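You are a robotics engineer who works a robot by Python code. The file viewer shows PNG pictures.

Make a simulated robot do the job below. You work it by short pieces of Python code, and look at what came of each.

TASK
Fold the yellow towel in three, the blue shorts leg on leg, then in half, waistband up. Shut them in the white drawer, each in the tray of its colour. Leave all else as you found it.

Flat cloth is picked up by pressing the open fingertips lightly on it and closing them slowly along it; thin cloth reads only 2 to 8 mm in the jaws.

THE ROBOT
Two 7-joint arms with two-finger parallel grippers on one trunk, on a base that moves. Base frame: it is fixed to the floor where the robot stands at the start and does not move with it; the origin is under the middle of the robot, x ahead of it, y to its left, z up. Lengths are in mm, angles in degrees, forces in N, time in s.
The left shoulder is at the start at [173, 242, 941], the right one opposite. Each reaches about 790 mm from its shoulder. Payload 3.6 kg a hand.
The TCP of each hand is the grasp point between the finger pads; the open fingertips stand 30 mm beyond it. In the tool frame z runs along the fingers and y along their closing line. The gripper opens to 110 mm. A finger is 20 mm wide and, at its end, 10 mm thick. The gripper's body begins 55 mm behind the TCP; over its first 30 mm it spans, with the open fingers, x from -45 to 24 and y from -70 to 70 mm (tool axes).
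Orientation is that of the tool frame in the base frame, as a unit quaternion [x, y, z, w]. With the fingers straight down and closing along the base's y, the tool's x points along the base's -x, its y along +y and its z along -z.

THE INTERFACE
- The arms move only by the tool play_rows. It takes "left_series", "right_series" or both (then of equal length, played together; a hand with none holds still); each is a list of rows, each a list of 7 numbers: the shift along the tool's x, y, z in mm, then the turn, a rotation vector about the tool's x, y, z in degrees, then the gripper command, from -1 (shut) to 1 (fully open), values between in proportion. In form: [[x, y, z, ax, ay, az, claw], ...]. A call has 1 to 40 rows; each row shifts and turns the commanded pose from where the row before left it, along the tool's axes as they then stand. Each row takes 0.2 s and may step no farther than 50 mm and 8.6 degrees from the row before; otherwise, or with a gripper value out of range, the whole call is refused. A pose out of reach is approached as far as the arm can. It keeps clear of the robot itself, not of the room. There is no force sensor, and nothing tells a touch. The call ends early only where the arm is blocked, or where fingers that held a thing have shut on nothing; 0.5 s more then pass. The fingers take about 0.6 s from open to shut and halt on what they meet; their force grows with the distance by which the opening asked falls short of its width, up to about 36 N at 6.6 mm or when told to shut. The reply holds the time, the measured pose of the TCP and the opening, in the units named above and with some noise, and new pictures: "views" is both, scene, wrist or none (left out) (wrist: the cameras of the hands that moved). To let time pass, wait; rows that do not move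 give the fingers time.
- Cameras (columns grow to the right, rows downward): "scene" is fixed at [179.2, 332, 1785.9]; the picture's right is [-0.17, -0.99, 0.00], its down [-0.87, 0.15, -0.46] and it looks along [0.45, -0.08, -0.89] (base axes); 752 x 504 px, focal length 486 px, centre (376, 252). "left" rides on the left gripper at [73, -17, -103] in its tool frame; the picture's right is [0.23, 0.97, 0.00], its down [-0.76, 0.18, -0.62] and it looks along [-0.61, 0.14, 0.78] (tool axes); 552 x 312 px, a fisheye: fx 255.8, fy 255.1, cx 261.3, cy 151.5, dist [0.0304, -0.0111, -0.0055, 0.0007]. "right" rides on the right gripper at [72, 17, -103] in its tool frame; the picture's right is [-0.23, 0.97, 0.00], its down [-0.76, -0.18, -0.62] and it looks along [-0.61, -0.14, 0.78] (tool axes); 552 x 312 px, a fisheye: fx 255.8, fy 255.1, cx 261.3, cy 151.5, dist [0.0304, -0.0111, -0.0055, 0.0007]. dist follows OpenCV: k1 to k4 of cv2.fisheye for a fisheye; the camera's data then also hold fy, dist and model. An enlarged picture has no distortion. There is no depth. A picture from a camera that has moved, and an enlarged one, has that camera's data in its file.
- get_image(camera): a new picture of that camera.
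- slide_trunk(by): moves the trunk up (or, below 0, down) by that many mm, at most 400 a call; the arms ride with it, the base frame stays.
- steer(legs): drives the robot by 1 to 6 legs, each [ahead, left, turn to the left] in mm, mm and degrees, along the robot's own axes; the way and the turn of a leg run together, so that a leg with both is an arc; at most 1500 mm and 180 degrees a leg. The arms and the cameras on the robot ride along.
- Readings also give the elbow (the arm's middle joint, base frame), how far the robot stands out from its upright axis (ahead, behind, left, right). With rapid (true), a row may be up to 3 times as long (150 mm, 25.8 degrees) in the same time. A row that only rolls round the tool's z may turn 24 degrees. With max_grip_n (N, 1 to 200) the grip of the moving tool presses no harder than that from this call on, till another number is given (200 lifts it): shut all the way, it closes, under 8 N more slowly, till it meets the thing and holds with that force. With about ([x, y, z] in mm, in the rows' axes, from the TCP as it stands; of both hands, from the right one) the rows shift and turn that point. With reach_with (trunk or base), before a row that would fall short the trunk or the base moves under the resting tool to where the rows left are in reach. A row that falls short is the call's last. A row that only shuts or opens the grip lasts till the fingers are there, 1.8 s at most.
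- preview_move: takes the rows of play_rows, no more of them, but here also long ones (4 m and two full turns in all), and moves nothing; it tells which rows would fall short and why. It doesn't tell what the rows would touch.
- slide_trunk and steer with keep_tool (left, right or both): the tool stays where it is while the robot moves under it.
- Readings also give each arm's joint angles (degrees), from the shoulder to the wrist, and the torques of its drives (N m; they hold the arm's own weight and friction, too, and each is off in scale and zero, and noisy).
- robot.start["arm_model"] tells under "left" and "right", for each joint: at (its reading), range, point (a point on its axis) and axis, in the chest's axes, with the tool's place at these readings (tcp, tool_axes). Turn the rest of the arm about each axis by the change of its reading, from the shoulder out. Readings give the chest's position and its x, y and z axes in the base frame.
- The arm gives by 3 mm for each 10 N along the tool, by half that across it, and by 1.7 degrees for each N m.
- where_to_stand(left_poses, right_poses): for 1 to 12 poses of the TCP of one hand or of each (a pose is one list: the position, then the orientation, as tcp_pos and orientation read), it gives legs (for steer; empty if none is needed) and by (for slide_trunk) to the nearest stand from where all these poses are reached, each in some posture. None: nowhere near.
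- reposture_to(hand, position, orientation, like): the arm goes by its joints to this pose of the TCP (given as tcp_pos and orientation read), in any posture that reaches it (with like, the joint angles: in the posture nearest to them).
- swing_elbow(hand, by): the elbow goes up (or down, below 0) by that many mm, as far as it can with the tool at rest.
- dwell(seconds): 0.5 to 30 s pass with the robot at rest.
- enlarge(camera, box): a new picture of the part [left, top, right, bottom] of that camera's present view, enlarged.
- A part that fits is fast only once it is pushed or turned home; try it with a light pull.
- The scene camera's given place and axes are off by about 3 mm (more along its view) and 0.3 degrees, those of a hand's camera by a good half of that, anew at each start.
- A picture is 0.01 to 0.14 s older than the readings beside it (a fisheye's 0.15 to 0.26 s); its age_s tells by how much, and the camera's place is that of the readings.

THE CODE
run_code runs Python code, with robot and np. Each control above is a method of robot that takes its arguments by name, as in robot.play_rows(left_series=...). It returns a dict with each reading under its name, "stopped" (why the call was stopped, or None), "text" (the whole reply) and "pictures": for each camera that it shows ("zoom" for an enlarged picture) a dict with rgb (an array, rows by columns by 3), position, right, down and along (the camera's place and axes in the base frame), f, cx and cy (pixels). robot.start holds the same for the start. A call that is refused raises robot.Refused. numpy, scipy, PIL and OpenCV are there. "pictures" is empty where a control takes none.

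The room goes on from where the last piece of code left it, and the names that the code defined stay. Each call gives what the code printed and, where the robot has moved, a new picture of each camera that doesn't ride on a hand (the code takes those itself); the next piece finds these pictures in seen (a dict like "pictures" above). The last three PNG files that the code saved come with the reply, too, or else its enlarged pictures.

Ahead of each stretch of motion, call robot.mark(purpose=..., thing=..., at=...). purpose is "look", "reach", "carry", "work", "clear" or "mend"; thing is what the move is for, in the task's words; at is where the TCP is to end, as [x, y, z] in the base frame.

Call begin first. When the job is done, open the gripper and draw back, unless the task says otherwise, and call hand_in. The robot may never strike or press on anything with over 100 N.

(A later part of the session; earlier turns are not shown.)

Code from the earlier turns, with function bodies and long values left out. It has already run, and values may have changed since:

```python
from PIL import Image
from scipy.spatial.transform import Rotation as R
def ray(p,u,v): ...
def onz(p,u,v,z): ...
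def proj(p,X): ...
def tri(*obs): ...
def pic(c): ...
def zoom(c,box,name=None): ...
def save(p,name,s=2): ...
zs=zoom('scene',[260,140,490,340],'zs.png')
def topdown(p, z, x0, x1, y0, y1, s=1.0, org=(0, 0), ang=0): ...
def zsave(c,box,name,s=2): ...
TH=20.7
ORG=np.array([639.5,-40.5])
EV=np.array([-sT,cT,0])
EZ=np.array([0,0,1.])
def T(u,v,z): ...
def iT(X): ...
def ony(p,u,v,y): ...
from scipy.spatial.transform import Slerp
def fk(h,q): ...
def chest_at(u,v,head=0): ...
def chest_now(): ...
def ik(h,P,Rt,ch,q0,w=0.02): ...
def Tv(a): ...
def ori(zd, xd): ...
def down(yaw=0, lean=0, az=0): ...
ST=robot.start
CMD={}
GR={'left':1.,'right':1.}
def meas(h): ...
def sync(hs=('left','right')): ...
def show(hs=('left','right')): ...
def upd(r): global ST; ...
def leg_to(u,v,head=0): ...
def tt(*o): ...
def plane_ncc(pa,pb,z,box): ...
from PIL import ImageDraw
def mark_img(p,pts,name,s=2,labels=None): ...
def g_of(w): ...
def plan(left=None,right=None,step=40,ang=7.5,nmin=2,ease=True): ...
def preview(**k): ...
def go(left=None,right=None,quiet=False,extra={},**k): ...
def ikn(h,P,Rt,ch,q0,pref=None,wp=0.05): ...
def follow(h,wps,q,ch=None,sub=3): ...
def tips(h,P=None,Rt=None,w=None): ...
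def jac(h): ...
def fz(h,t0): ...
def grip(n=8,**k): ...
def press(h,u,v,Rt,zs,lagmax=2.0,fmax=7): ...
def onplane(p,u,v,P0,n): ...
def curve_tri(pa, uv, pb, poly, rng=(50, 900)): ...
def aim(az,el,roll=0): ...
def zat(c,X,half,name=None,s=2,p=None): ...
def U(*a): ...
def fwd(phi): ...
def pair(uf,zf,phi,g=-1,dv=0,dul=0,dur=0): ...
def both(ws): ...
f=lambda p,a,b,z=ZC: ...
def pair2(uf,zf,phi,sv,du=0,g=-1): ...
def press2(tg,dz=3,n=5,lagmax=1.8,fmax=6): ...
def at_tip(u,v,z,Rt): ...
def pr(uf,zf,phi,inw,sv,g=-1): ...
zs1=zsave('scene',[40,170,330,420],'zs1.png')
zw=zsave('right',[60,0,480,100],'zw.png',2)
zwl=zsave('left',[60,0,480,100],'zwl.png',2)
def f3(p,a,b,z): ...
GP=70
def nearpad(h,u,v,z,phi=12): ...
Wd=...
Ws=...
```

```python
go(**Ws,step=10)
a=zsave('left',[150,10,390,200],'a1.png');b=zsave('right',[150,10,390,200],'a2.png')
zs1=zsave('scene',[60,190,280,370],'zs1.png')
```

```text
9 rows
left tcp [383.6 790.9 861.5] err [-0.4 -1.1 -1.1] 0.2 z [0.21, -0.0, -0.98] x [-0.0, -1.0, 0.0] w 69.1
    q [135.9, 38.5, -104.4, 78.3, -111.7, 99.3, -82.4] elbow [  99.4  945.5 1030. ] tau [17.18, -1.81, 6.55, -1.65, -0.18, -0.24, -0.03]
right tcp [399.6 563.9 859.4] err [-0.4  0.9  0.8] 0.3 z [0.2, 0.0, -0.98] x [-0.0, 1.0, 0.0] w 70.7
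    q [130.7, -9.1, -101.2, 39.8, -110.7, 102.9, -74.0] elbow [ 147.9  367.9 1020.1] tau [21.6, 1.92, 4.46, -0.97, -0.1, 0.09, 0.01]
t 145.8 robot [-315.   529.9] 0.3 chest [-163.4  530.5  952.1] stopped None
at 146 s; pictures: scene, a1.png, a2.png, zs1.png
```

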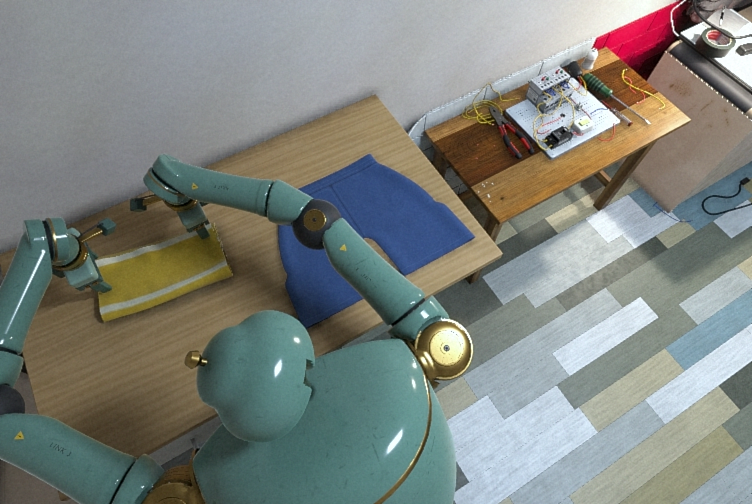

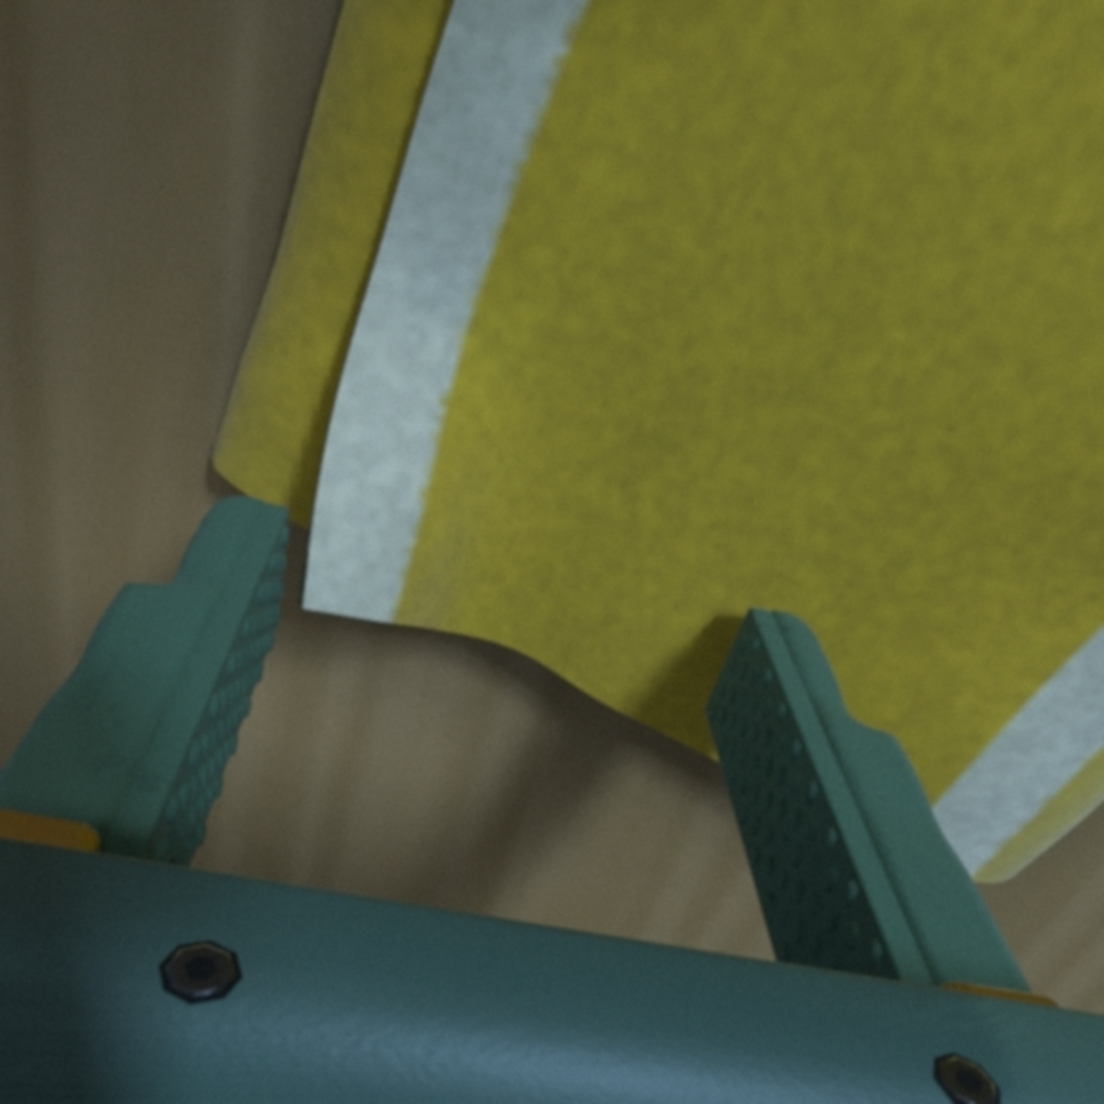

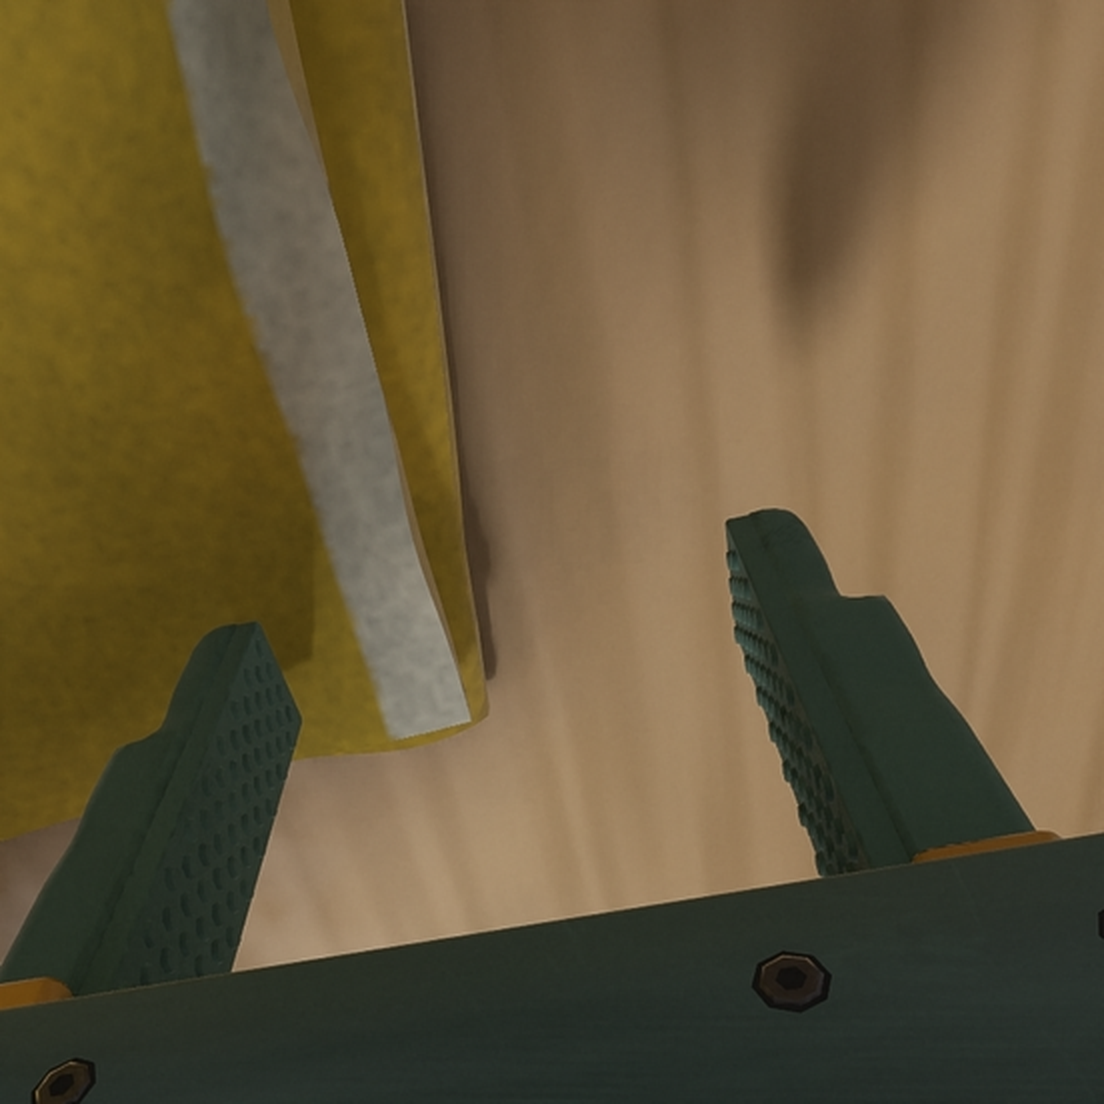

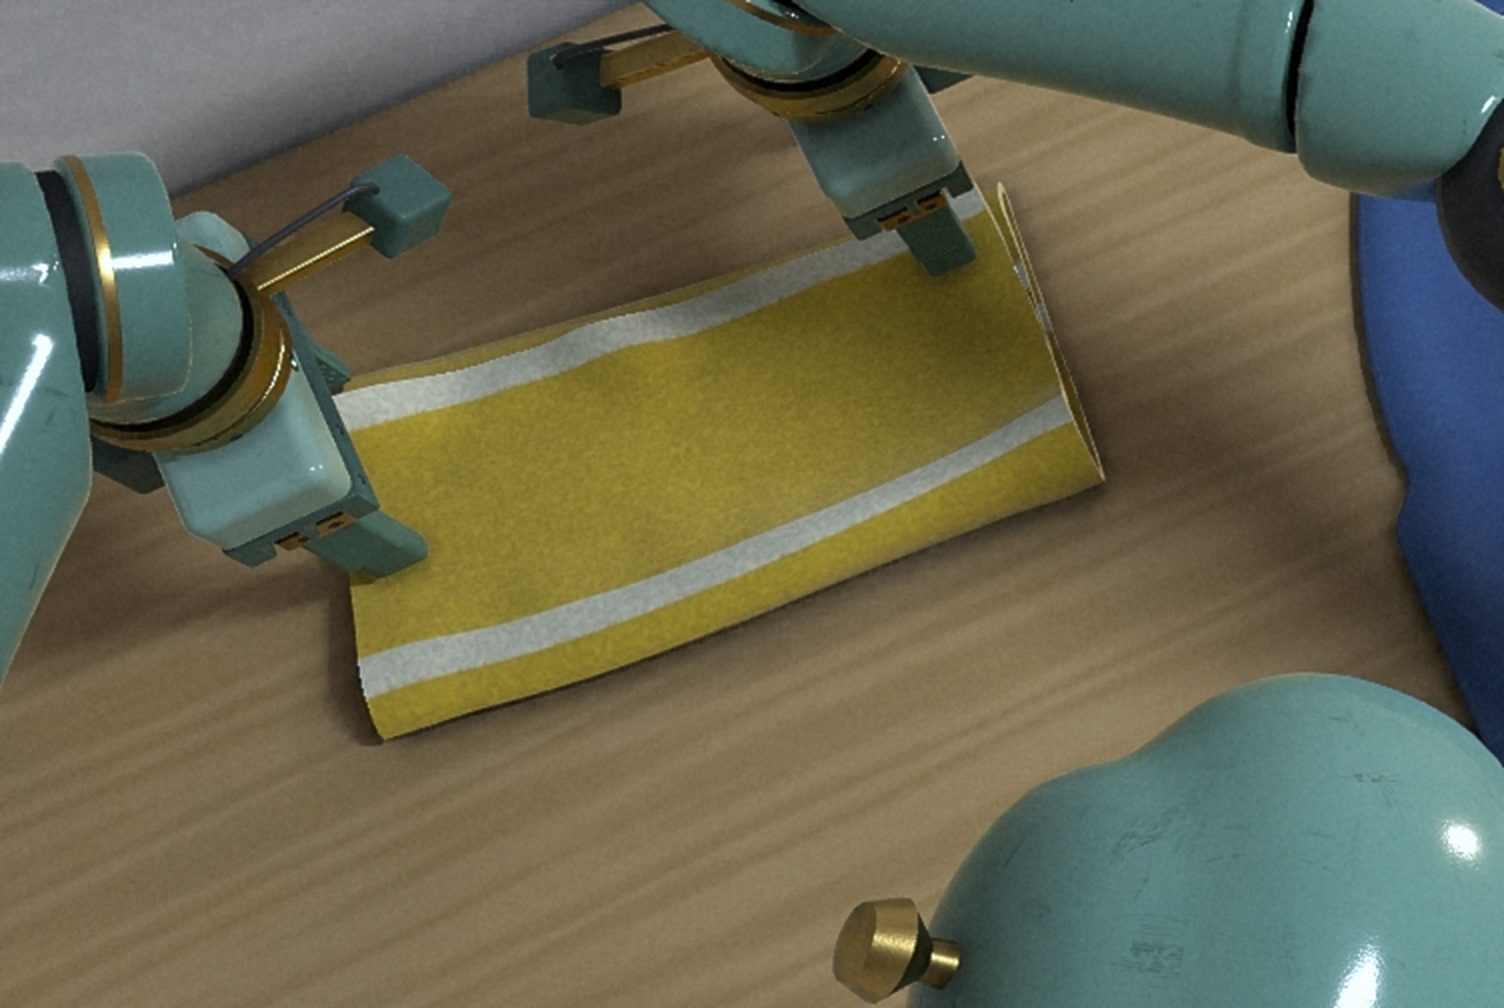

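```python
def grid(im,x0,x1,y0,y1,s,name,stp=50):
    I=Image.fromarray(im);d=ImageDraw.Draw(I)
    for u in range(int(np.ceil(x0/stp))*stp,int(x1)+1,stp):
        d.line([0,(x1-u)*s,I.width,(x1-u)*s],fill=(255,0,0),width=1);d.text((2,(x1-u)*s+1),str(u),fill=(0,0,0))
    for v in range(int(np.ceil(y0/stp))*stp,int(y1)+1,stp):
        d.line([(y1-v)*s,0,(y1-v)*s,I.height],fill=(255,0,0),width=1);d.text(((y1-v)*s+2,2),str(v),fill=(0,0,0))
    I.save(name)
def tdg(p,z,box,s,name,dv=0):
    o=ORG+dv*EV[:2];im=topdown(p,z,*box,s,o,TH);grid(im,*box,s,name);return im
im=tdg(zs,806,(0,440,-20,520),2.4,'td.png',9)
from scipy import ndimage
m=(im[...,2].astype(int)-im[...,0]>35);m=ndimage.binary_fill_holes(m)
for u in (62,70,90,120,150,165,180,220,260,300,330,350,365,380):
    row=np.where(m[int((440-u)*2.4)])[0];print(u,round(520-row.max()/2.4,1),round(520-row.min()/2.4,1),'centre',round(520-(row.max()+row.min())/4.8,1))
```

```text
62 26.7 467.1 centre 246.9
70 27.5 466.7 centre 247.1
90 29.6 465.4 centre 247.5
120 32.1 462.9 centre 247.5
150 35.0 460.4 centre 247.7
165 37.1 459.2 centre 248.1
180 46.2 450.8 centre 248.5
220 55.4 440.4 centre 247.9
260 66.2 429.6 centre 247.9
300 82.1 413.8 centre 247.9
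330 97.1 398.8 centre 247.9
350 109.2 386.7 centre 247.9
365 113.8 382.5 centre 248.1
380 114.2 382.9 centre 248.5
at 146 s; pictures: td.png
```

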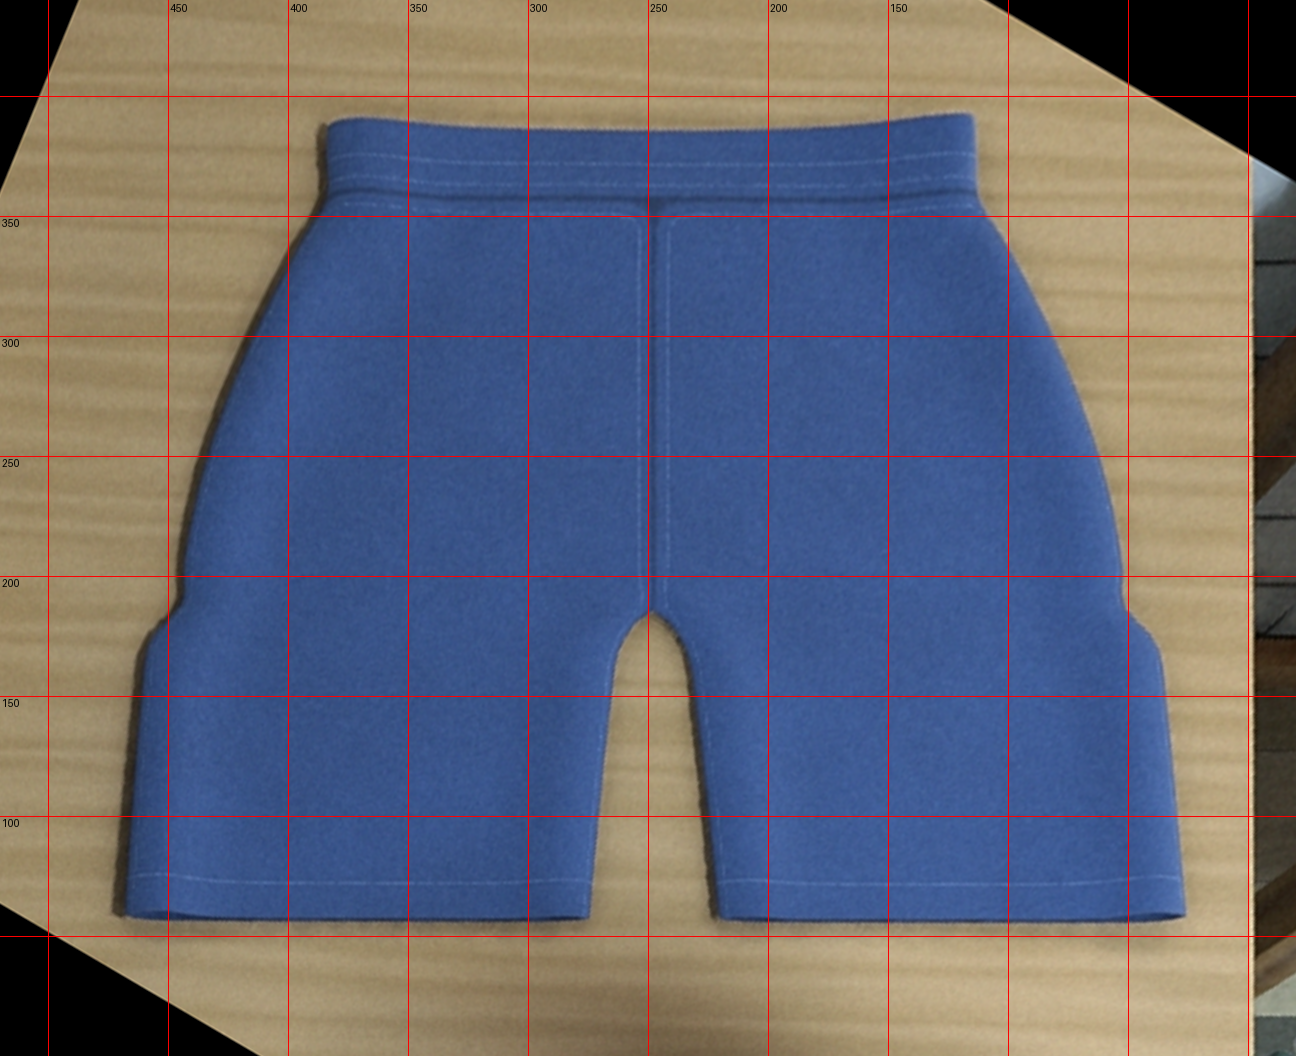

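```python
def segdist(a,b,c,d):
    t=np.linspace(0,1,12)[:,None];P=a+(b-a)*t;Q=c+(d-c)*t
    return np.linalg.norm(P[:,None]-Q[None],axis=2).min()
def caps(h,q,ch):
    cp,cR=ch;p,Rm,pts=fk(h,q);W=lambda x:cp+cR@x
    t=lambda x:W(p+Rm@np.array(x,float))
    return [(W(pts[1]),W(pts[3]),55),(W(pts[3]),W(pts[5]),48),(W(pts[5]),t([0,0,-90]),48),(t([-10,-62,-82]),t([-10,62,-82]),38),(t([0,0,-150]),t([75,0,-112]),22),(t([-62,0,-80]),t([-62,0,-115]),25),(t([0,0,-55]),t([0,0,20]),22)]
def clear(qL,qR,ch):
    return min(segdist(a,b,c,d)-r1-r2 for a,b,r1 in caps('left',qL,ch) for c,d,r2 in caps('right',qR,ch))
VC=248
def arc(r0,a,z0=803,z1=826,k=0.97):
    a=np.radians(a);t=a/np.pi
    return VC-r0*np.cos(a), z0+(z1-z0)*t+k*r0*np.sin(a)
def fold1(a,pf0,pf1,pn0,pn1):
    t=a/180;vf,zf=arc(106,a);vn,zn=arc(192,a)
    Rf=fwd(pf0+(pf1-pf0)*t)*down(0);Rn=fwd(pn0+(pn1-pn0)*t)*down(0)
    return (at_tip(368,vf,zf,Rf),Rf),(at_tip(82,vn,zn,Rn),Rn)
qL0=np.array([135,40,-100,80,-110,100,-160.]);qR0=np.array([135,10,-90,90,-110,110,-130.])
for (u,v,hd) in [(-300,300,0),(-300,330,0),(-320,300,-8),(-300,270,0),(-320,260,-10)]:
    ch=chest_at(u,v,hd);qL,qR=qL0,qR0;out=[]
    for a in (0,45,90,135,180):
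        F,N=fold1(a,25,5,0,0)
        qL,eL,_=ikn('left',*F,ch,qL);qR,eR,_=ikn('right',*N,ch,qR)
        out.append((a,round(eL),round(eR),round(clear(qL,qR,ch))))
        if a in(0,90,180): print('   ',a,qL.round(0),qR.round(0))
    print((u,v,hd),out)
```

```text
0 [ 124.  -22.  -90.   47. -136.  101. -142.] [ 155.   67. -111.  143. -101.  107. -141.]
    90 [ 142.   -7.  -98.   52. -111.  110. -157.] [ 152.   21.  -71.  109.  -95.  133. -130.]
    180 [ 135.   11. -103.   69. -105.  104. -157.] [ 136.  -12.  -86.   96. -104.  107. -105.]
(-300, 300, 0) [(0, 2, 16, 74), (45, 0, 0, 81), (90, 0, 0, 55), (135, 0, 0, 11), (180, 0, 0, 5)]
    0 [ 124.  -22.  -90.   49. -136.   99. -138.] [ 152.   75. -107.  143. -107.  115. -151.]
    90 [ 141.  -15.  -97.   41. -113.  112. -161.] [ 152.   27.  -71.  112.  -95.  135. -133.]
    180 [ 135.    6. -102.   64. -106.  105. -156.] [ 135.   -7.  -85.  103. -105.  107. -104.]
(-300, 330, 0) [(0, 25, 13, 77), (45, 17, 0, 85), (90, 0, 0, 49), (135, 0, 0, 17), (180, 0, 0, 12)]
    0 [ 131.   -8. -103.   60. -121.   94. -132.] [ 135.   53.  -92.  136. -108.  111. -141.]
    90 [ 144.    7. -101.   63. -110.  109. -153.] [ 152.   11.  -75.   98.  -98.  131. -139.]
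    180 [ 136.   24. -105.   77. -107.  105. -155.] [ 142.  -22.  -90.   82.  -95.  101. -116.]
(-320, 300, -8) [(0, 0, 0, 83), (45, 0, 0, 87), (90, 0, 0, 67), (135, 0, 0, 11), (180, 0, 2, -1)]
    0 [ 131.  -16. -101.   57. -121.   93. -134.] [ 154.   59. -110.  143.  -97.  101. -132.]
    90 [ 143.   -1.  -99.   59. -109.  108. -155.] [ 152.   16.  -72.  105.  -95.  131. -127.]
    180 [ 136.   16. -104.   73. -105.  103. -158.] [ 137.  -18.  -86.   88. -103.  106. -107.]
(-300, 270, 0) [(0, 0, 15, 72), (45, 0, 0, 86), (90, 0, 0, 58), (135, 0, 0, 4), (180, 0, 0, -1)]
    0 [ 133.    4. -104.   75. -123.   93. -127.] [ 133.   41.  -90.  133. -107.  108. -133.]
    90 [ 145.   18. -102.   74. -111.  109. -151.] [ 153.    2.  -75.   90.  -98.  130. -139.]
    180 [ 138.   34. -105.   84. -109.  105. -157.] [ 143.  -22.  -90.   83.  -91.   94. -114.]
(-320, 260, -10) [(0, 0, 0, 83), (45, 0, 0, 88), (90, 0, 0, 71), (135, 0, 0, -1), (180, 0, 47, 9)]
at 146 s; pictures: none, as the robot has not moved
```

```python
def side(psi): return R.from_rotvec(np.cross(-EZ,EV)*np.radians(psi))
def fold1(a,pf=(25,5),pn=(-8,0),sf=(4,4),sn=(4,22)):
    t=a/180;vf,zf=arc(106,a);vn,zn=arc(192,a);l=lambda p:p[0]+(p[1]-p[0])*t
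    Rf=fwd(l(pf))*side(l(sf))*down(0);Rn=fwd(l(pn))*side(l(sn))*down(0)
    return (at_tip(368,vf,zf,Rf),Rf),(at_tip(80,vn,zn,Rn),Rn)
for (u,v,hd) in [(-315,320,-8),(-315,340,-10),(-315,360,-14),(-310,310,-5)]:
    ch=chest_at(u,v,hd);qL,qR=qL0,qR0;out=[]
    for a in (0,45,90,135,180):
        F,N=fold1(a)
        qL,eL,_=ikn('left',*F,ch,qL);qR,eR,_=ikn('right',*N,ch,qR)
        out.append((a,round(eL),round(eR),round(clear(qL,qR,ch))))
        if a in(0,180): print('   ',a,qL.round(0),qR.round(0))
    print((u,v,hd),out)
```

```text
0 [ 130.  -16. -104.   49. -122.   99. -137.] [ 133.   58.  -93.  131. -103.  113. -151.]
    180 [ 137.   19. -106.   74. -108.  107. -154.] [ 127.   -5.  -82.  107. -108.   86.  -99.]
(-315, 320, -8) [(0, 0, 0, 71), (45, 0, 0, 79), (90, 0, 0, 66), (135, 0, 0, 46), (180, 0, 0, 27)]
    0 [ 130.  -17. -105.   46. -122.   99. -137.] [ 134.   57.  -94.  129. -104.  114. -155.]
    180 [ 137.   19. -106.   74. -109.  108. -152.] [ 126.   -4.  -81.  108. -107.   86. -101.]
(-315, 340, -10) [(0, 0, 0, 71), (45, 0, 0, 79), (90, 0, 0, 70), (135, 0, 0, 53), (180, 0, 0, 33)]
    0 [ 131.  -13. -106.   49. -122.  100. -134.] [ 135.   53.  -96.  124. -103.  112. -160.]
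    180 [ 138.   24. -106.   78. -110.  109. -150.] [ 127.   -5.  -82.  107. -106.   86. -105.]
(-315, 360, -14) [(0, 0, 0, 71), (45, 0, 0, 79), (90, 0, 0, 75), (135, 0, 0, 61), (180, 0, 0, 36)]
    0 [ 130.  -20. -103.   46. -123.   99. -139.] [ 133.   62.  -91.  135. -103.  114. -148.]
    180 [ 137.   15. -106.   71. -107.  107. -156.] [ 127.   -3.  -82.  109. -109.   86.  -96.]
(-310, 310, -5) [(0, 0, 0, 71), (45, 0, 0, 75), (90, 0, 0, 62), (135, 0, 0, 41), (180, 0, 0, 26)]
at 146 s; pictures: none, as the robot has not moved
```

```python
def base_now():
    x,y,hd=ST['robot x, y, heading'];return np.array([x,y,0.]),hd
def ride_inv(P,Rt,st):
    # the pose now that the drive to the stand st turns into (P,Rt)
    b,hd=base_now();dr=R.from_euler('z',hd-(TH+st[2]),degrees=True)
    return b+dr.apply(P-T(st[0],st[1],0)),dr*Rt
def drive(st,keep=None):
    b0,h0=base_now();k={'keep_tool':keep} if keep else {}
    r=upd(robot.steer(legs=[leg_to(*st)],**k));b1,h1=base_now();dr=R.from_euler('z',h1-h0,degrees=True)
    for h in CMD:
        if keep not in (h,'both'): CMD[h]=(b1+dr.apply(CMD[h][0]-b0),dr*CMD[h][1])
    show();return r
st=(-315,350,-12)
Rf=fwd(22)*side(4)*down(0);Rn=fwd(-6)*side(4)*down(0)
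Lt=ride_inv(at_tip(368,130,885,Rf),Rf,st);Rt_=ride_inv(at_tip(80,46,885,Rn),Rn,st)
Pl,Rl=CMD['left'];Pr,Rr=CMD['right'];g=g_of(46)
mid=lambda a,b,t:Slerp([0,1],R.concatenate([a,b]))(t)
Lw=[(Pl+Tv([-8,-5,55]),Rl,GR['left']),(T(375,650,945),mid(Rl,Lt[1],0.55),g),(*Lt,g)]
Rw=[(Pr+Tv([-10,-10,55]),Rr,GR['right']),(T(260,420,945),mid(Rr,Rt_[1],0.55),g),(*Rt_,g)]
o,_=plan(left=Lw,right=Rw,step=40);t=robot.preview_move(**o)['text'];print(t,iT(Lt[0]),iT(Rt_[0]))
if 'every row' in t:
    robot.mark(purpose='reach',thing='blue shorts',at=T(80,46,833).tolist())
    go(left=Lw,right=Rw,step=40);drive(st)
    zs1=zsave('scene',[60,130,520,400],'zs1.png')
    zw=zsave('right',[60,0,480,100],'zw.png',2);zwl=zsave('left',[60,0,480,100],'zwl.png',2)
```

```text
every row is in reach [388.6 456.  912.7] [139.2 315.6 914.8]
17 rows
left tcp [386.5 454.5 912.5] err [-2.1 -1.5 -0.2] 0.3 z [0.35, 0.14, -0.92] x [-0.9, -0.2, -0.38] w 46.2
    q [135.3, -23.0, -98.2, 26.4, -125.4, 112.2, -156.0] elbow [ 115.   625.2 1030.9] tau [17.01, 4.35, 2.46, -1.48, -0.41, -0.42, 0.0]
right tcp [139.1 315.8 915.7] err [-0.   0.2  0.9] 0.2 z [-0.11, 0.04, -0.99] x [-0.97, -0.21, 0.1] w 45.6
    q [150.4, 54.1, -98.0, 121.3, -95.5, 119.7, -164.3] elbow [  28.4   54.  1056.1] tau [11.9, -1.61, 6.11, -2.53, 0.3, 0.32, -0.01]
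t 149.8 robot [-315.1  529.9] 0.3 chest [-162.6  530.2  949.6] stopped None
left tcp [353.7 124.2 912. ] err [ 3.5  1.5 -0.7] 0.2 z [0.37, 0.07, -0.92] x [-0.93, 0.0, -0.37] w 46.2
    q [135.2, -24.2, -98.7, 24.0, -125.3, 112.6, -157.5] elbow [ 121.3  345.1 1029. ] tau [17.31, 3.84, 2.24, -1.85, -0.51, -0.25, -0.03]
right tcp [ 81.6  42.3 915.5] err [5.5 2.1 0.7] 0.3 z [-0.1, 0.07, -0.99] x [-0.99, 0.0, 0.1] w 45.6
    q [150.4, 54.0, -98.0, 121.2, -95.5, 119.7, -164.2] elbow [ -82.2 -188.5 1056. ] tau [13.22, -1.62, 5.97, -2.0, 0.33, 0.36, -0.06]
t 151.6 robot [-320.5  348.4] -12.3 chest [-166.6  316.7  949.1] stopped None
at 152 s; pictures: scene, zs1.png, zw.png, zwl.png
```

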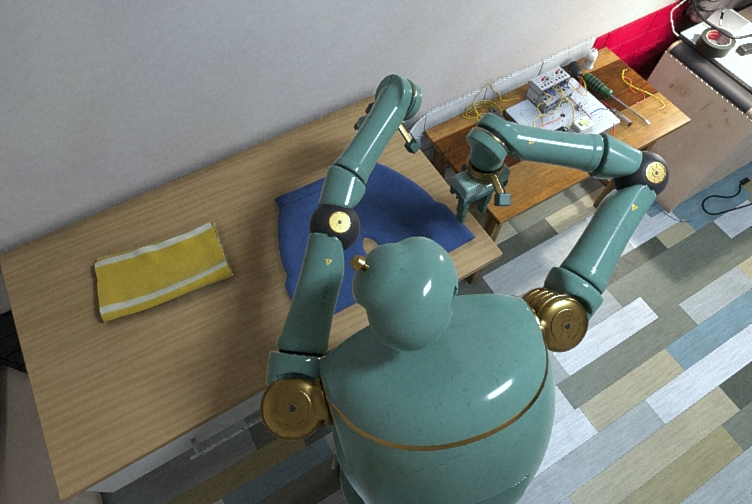

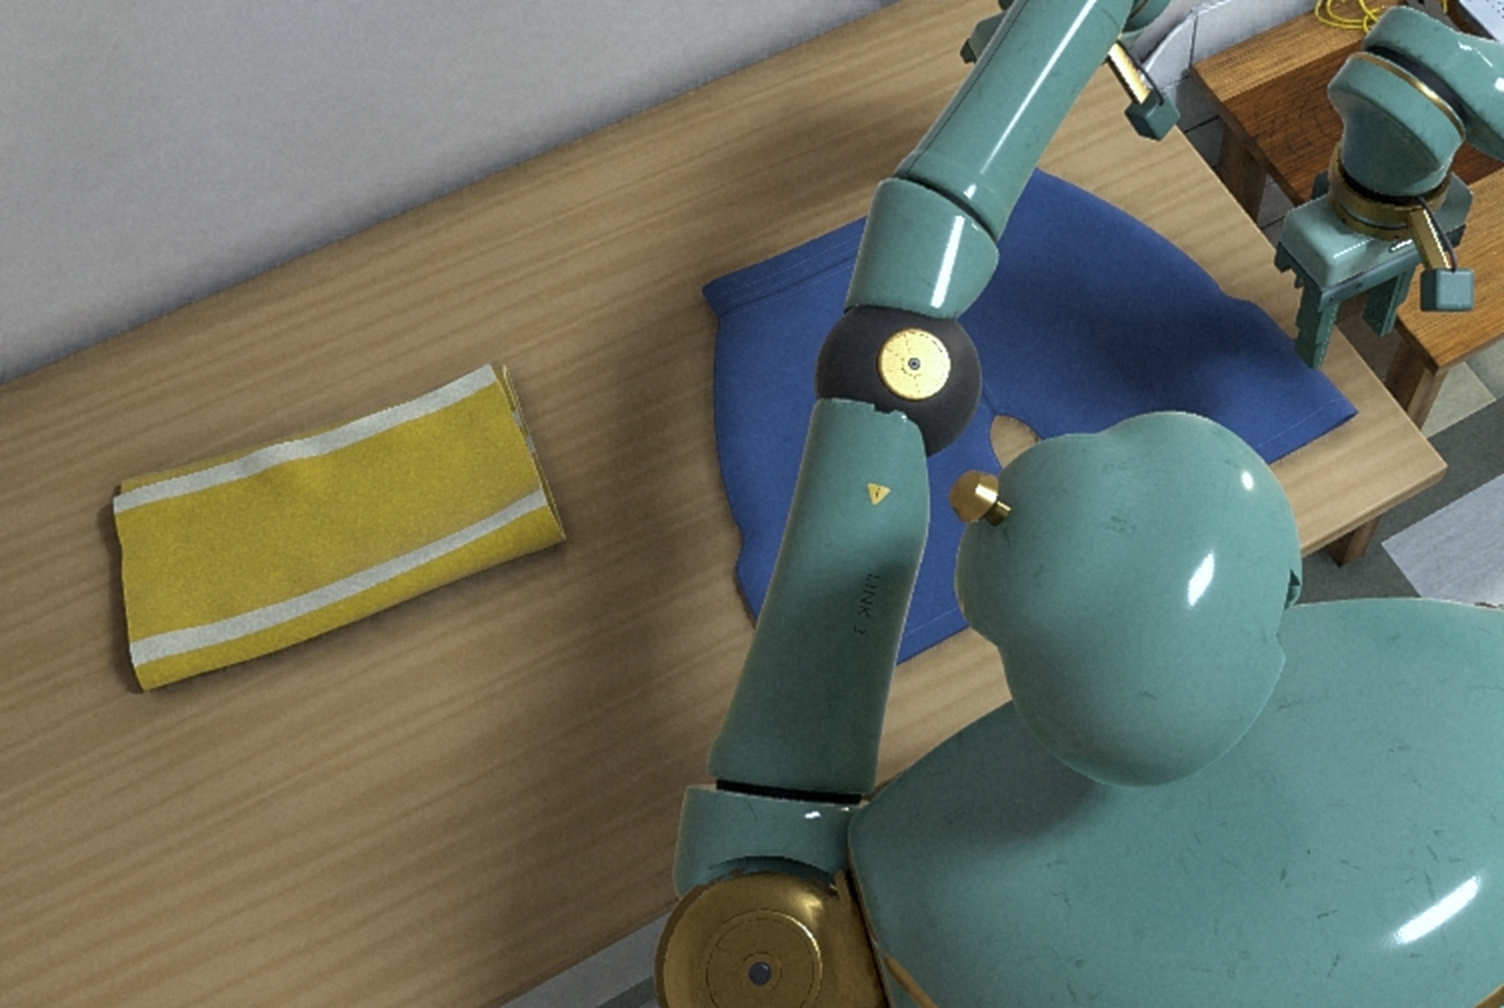

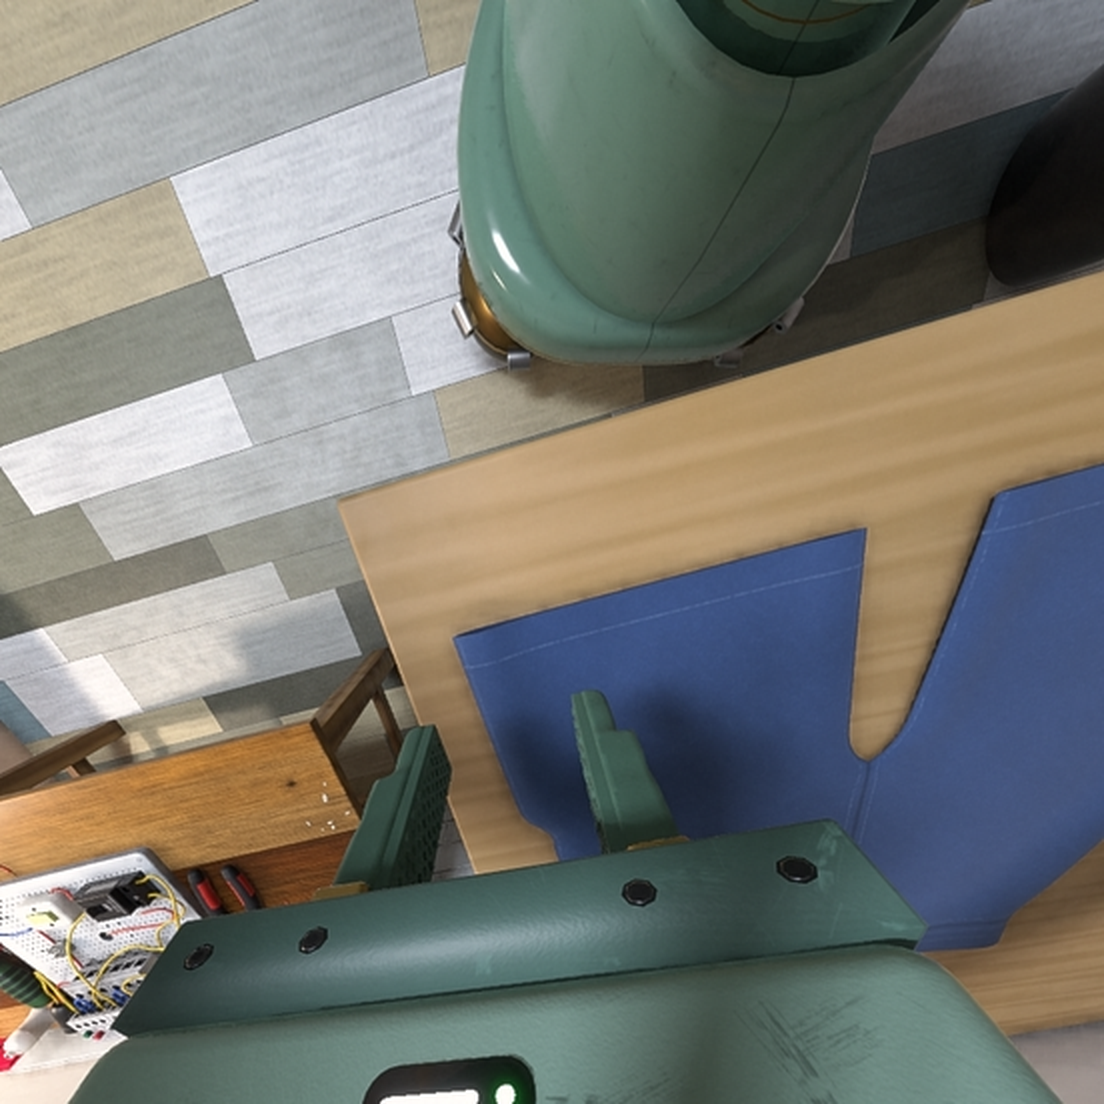

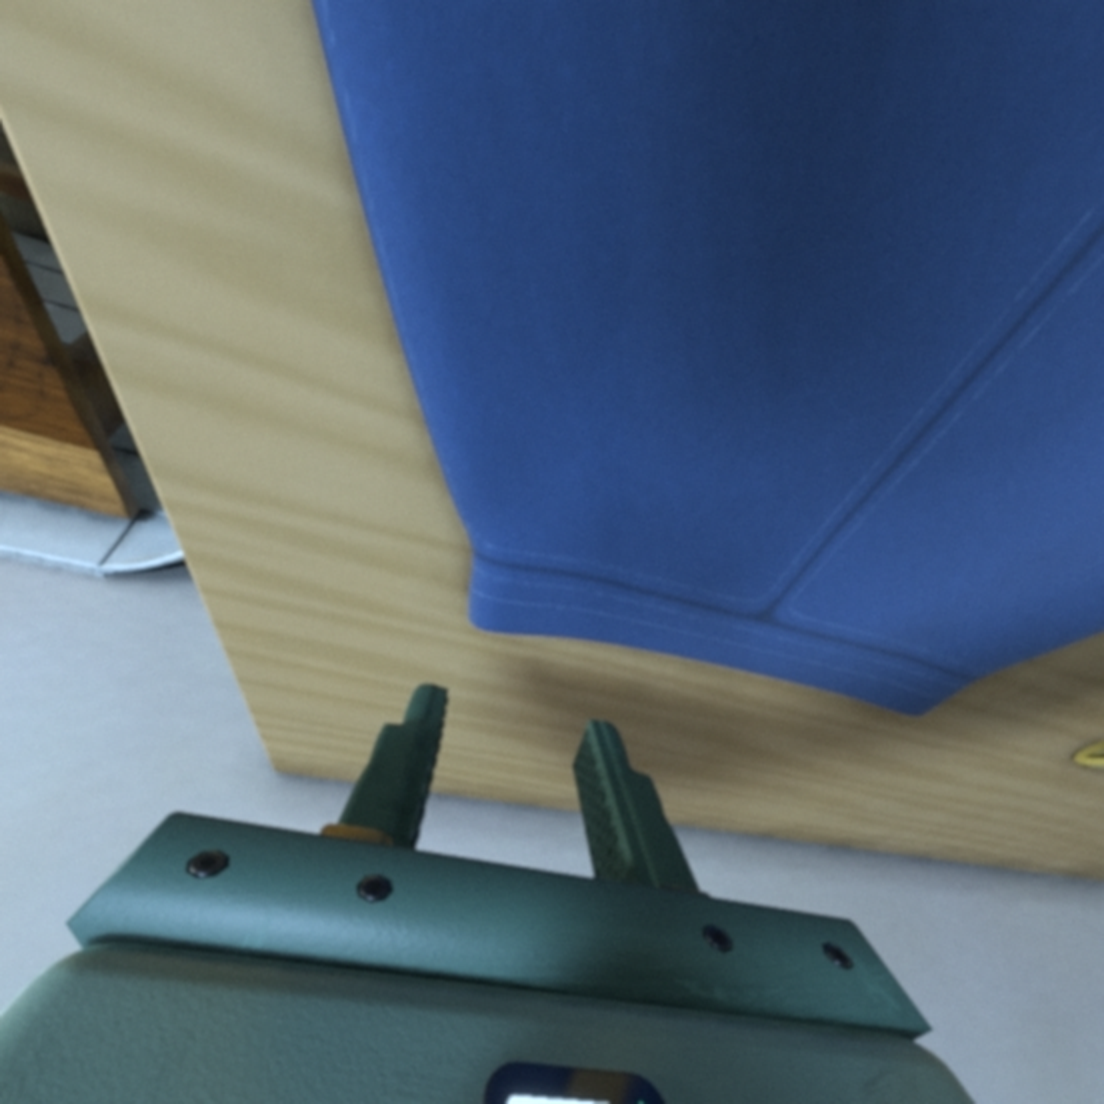

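```python
sync()
for z in (806,812):
    print(z,'hem corner',f(zw,454,638,z),'seam',f(zw,490,735,z),'inner',f(zw,866,528,z),f(zw,997,492,z),'crotch',f(zw,866,762,z))
    print('   waist corner',f(zwl,470,622,z),f(zwl,474,552,z),'top',f(zwl,600,639,z),'centre',f(zwl,770,616,z),'left corner',f(zwl,920,714,z))
def fold1(a,rf,rn,uf=368,un=80,pf=(30,8),pn=(-6,0),sf=(4,4),sn=(4,22),z1=826):
    t=a/180;vf,zf=arc(rf,a,806,z1+3);vn,zn=arc(rn,a,803,z1);l=lambda p:p[0]+(p[1]-p[0])*t
    Rf=fwd(l(pf))*side(l(sf))*down(0);Rn=fwd(l(pn))*side(l(sn))*down(0)
    return (at_tip(uf,vf,zf,Rf),Rf,-1),(at_tip(un,vn,zn,Rn),Rn,-1)
W=both([fold1(0,119,201)]+[fold1(a,96,181) for a in (0,30,60,90,120,150,180)])
preview(**W,step=30)
```

```text
806 hem corner [58.5 24.8] seam [111.3  28.5] inner [ 58.6 215. ] [ 58.2 269.2] crotch [184.1 237.8]
   waist corner [386.9 111.4] [353.5 107.8] top [380.9 174.2] centre [349.8 243.8] left corner [384.8 376.3]
812 hem corner [57.4 25.6] seam [108.8  29.1] inner [ 57.5 210.6] [ 57.2 263.3] crotch [179.7 232.7]
   waist corner [382.1 111. ] [349.8 107.6] top [376.3 171.7] centre [346.2 238.8] left corner [380.  366.8]
24 rows
every row is in reach
at 152 s; pictures: scene
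```

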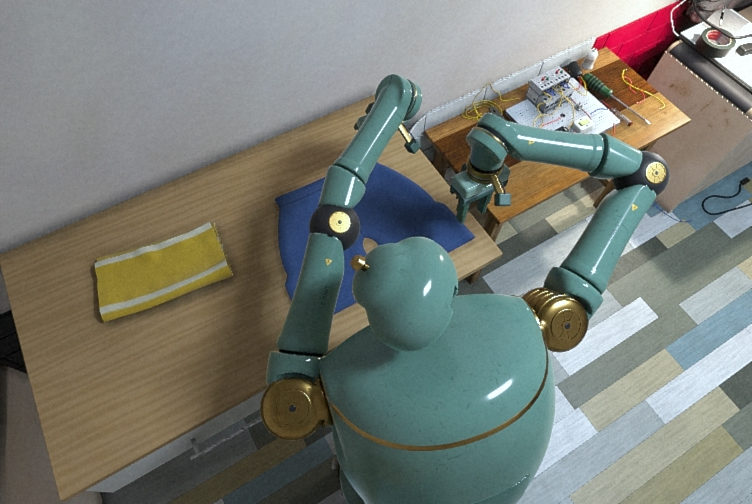

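```python
VC=245
Rf=fwd(30)*side(4)*down(0);Rn=fwd(-6)*side(4)*down(0)
go(left=[(at_tip(370,125,822,Rf),Rf,g)],right=[(at_tip(76,42,815,Rn),Rn,g)],step=22)
press2(['left','right'],dz=3,n=6,lagmax=1.6,fmax=5.5)
a=zsave('left',[170,30,360,190],'a1.png');b=zsave('right',[170,30,360,190],'a2.png')
```

```text
5 rows
left tcp [356.  124.2 848.3] err [0.9 1.3 0.4] 0.1 z [0.5, 0.07, -0.86] x [-0.87, -0.0, -0.5] w 46.2
    q [130.0, -15.7, -100.7, 48.0, -131.9, 102.6, -134.8] elbow [ 156.2  380.9 1009.1] tau [17.08, 1.98, 4.46, -1.48, -0.51, -0.43, -0.03]
right tcp [ 79.5  40.9 844.9] err [0.4 1.  0.1] 0.1 z [-0.1, 0.07, -0.99] x [-0.99, 0.0, 0.1] w 45.6
    q [141.4, 57.1, -100.3, 127.9, -100.5, 110.3, -157.9] elbow [ -80.3 -200.1 1021.1] tau [12.94, -1.34, 5.96, -0.92, 0.32, 0.39, 0.05]
t 153.8 robot [-320.4  348.9] -12.3 chest [-166.5  318.2  949.4] stopped None
left 844.9 844.9 -0.4 -1.5
right 841.8 842.2 0.3 0.6
left 841.9 841.8 -0.5 -1.6
right 838.8 838.7 -0.2 -0.5
left 838.9 838.6 -0.7 -1.6
right 835.8 835.8 -0.1 0.3
left 835.9 835.9 -0.4 -1.2
right 832.8 833.2 0.3 0.4
left 832.9 833.9 0.6 1.1
right 829.8 831.1 1.2 4.3
left 829.9 833.8 3.5 7.0
right 826.8 830.8 3.9 14.1
at 157 s; pictures: scene, a1.png, a2.png
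```

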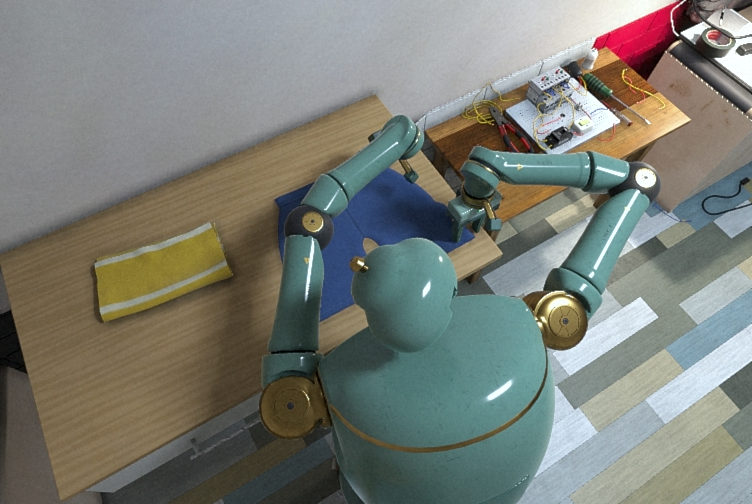

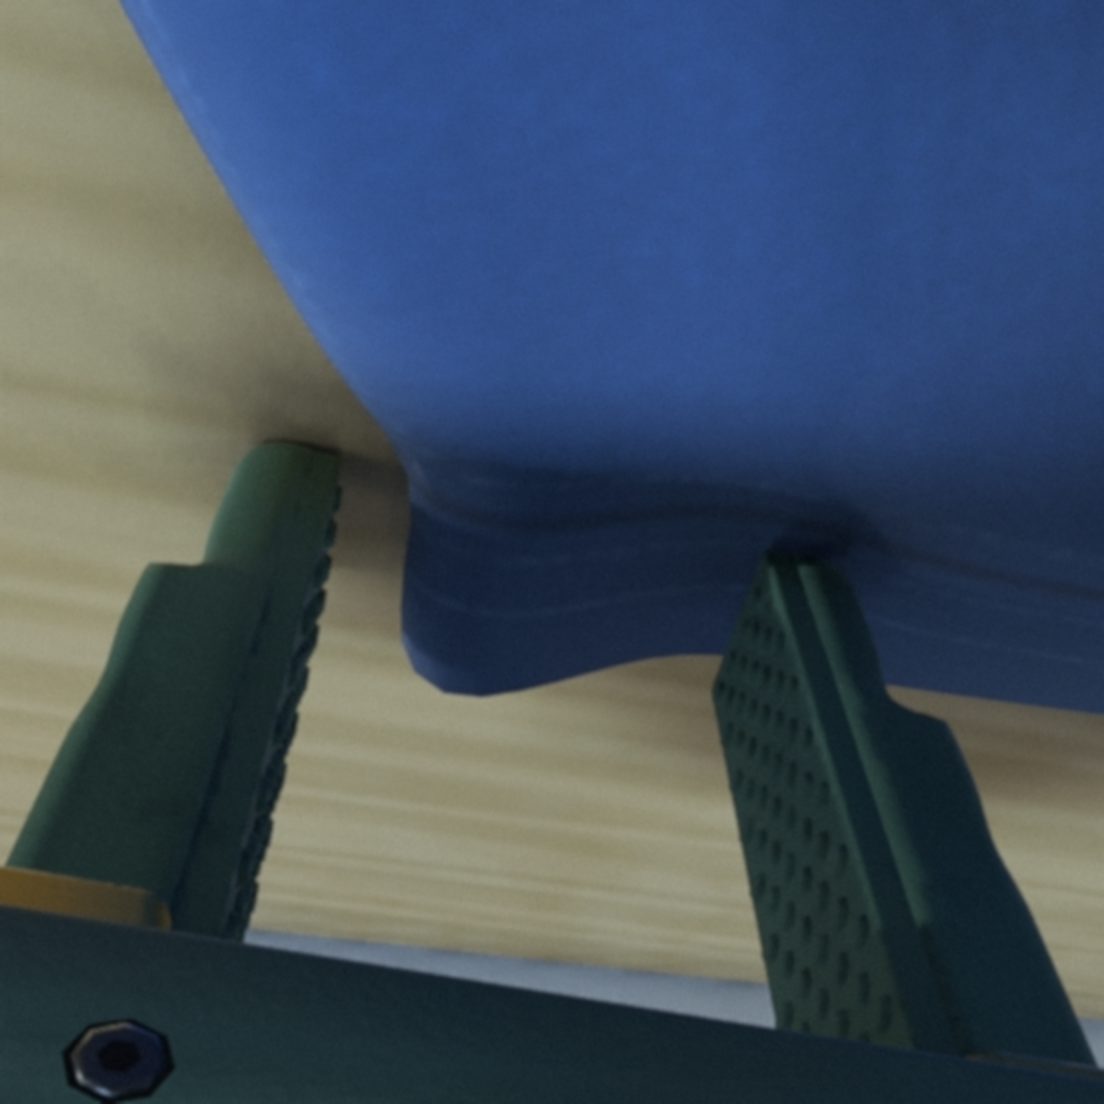

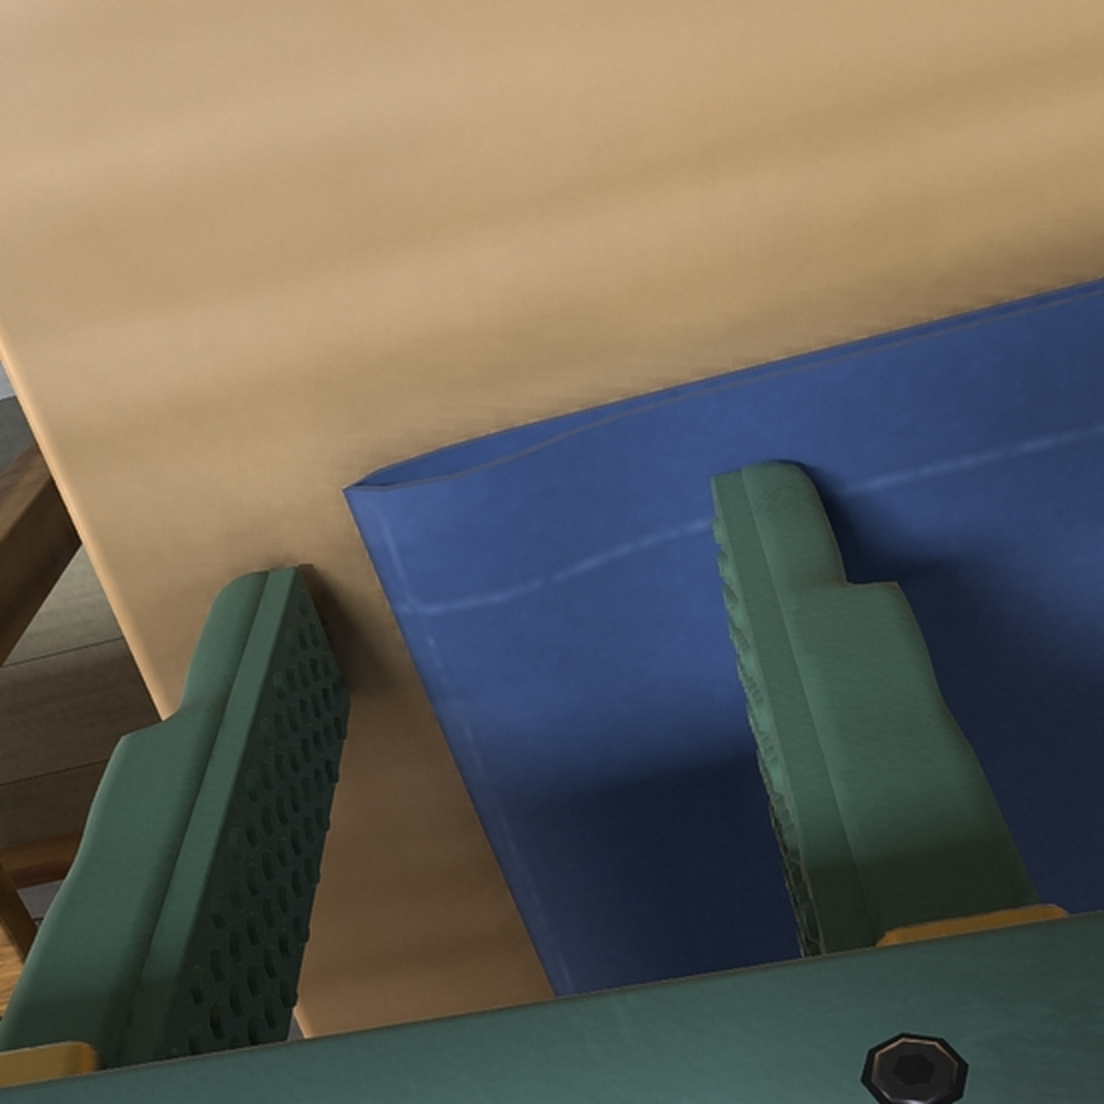

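```python
show()
print(VC, CMD, GR)
```

```text
left tcp [355.5 123.7 833.8] err [0.4 0.8 3.9] 0.4 z [0.5, 0.07, -0.86] x [-0.86, -0.0, -0.5] w 45.9
    q [128.3, -15.6, -101.3, 48.8, -132.6, 101.1, -132.8] elbow [ 158.3  381.  1001. ] tau [13.19, 1.95, 3.5, -0.98, 0.13, -0.08, -0.01]
right tcp [ 79.   40.5 830.8] err [-0.1  0.6  4. ] 0.7 z [-0.1, 0.06, -0.99] x [-1.0, 0.0, 0.1] w 45.6
    q [139.5, 57.4, -101.0, 128.9, -102.3, 108.5, -156.5] elbow [ -78.9 -201.5 1015. ] tau [8.32, -1.59, 3.31, 0.71, 0.58, 0.23, 0.04]
t 157.0 robot [-320.4  348.9] -12.3 chest [-167.7  318.6  950. ] stopped None
245 {'left': (array([928.2, 200. , 829.9]), Rotation.from_matrix(array([[-0.8, -0.4,  0.4],
                            [-0.3,  0.9,  0.2],
                            [-0.5,  0.1, -0.9]]))), 'right': (array([699.4,  24.8, 826.8]), Rotation.from_matrix(array([[-0.9, -0.3, -0.1],
                            [-0.4,  0.9,  0. ],
                            [ 0.1,  0.1, -1. ]])))} {'left': -0.1636363636363637, 'right': -0.1636363636363637}
at 157 s; pictures: none, as the robot has not moved
```

```python
robot.mark(purpose="work",thing="blue shorts",at=[float(x) for x in CMD['right'][0]+Tv([0,20,2])])
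r=go(left=[(CMD['left'][0]+Tv([0,20,1]),Rf,-1)],right=[(CMD['right'][0]+Tv([0,20,2]),Rn,-1)],nmin=9,ease=False)
zsave('left',[60,0,480,200],'l.png',2);zsave('right',[60,0,480,200],'r.png',2)
p=zsave('scene',[300,130,560,370],'s.png',2)
```

```text
9 rows
left tcp [355.  142.6 834.7] err [-0.  -0.3  3.8] 0.4 z [0.5, 0.07, -0.86] x [-0.86, -0.0, -0.5] w 7.4
    q [129.4, -10.8, -101.5, 56.6, -132.8, 101.6, -130.2] elbow [ 170.4  404.4 1008. ] tau [13.24, 3.17, 2.9, -1.58, 0.01, 0.34, 0.0]
right tcp [ 79.5  60.4 832.9] err [0.4 0.5 4.1] 0.6 z [-0.1, 0.07, -0.99] x [-1.0, -0.0, 0.1] w 3.4
    q [138.5, 54.2, -99.1, 129.2, -100.9, 107.2, -152.5] elbow [ -62.6 -192.9 1018. ] tau [9.9, -0.97, 3.74, 1.32, 0.72, 0.72, -0.04]
t 159.4 robot [-320.4  348.9] -12.2 chest [-167.5  318.4  949.7] stopped None
at 159 s; pictures: scene, l.png, r.png, s.png
```

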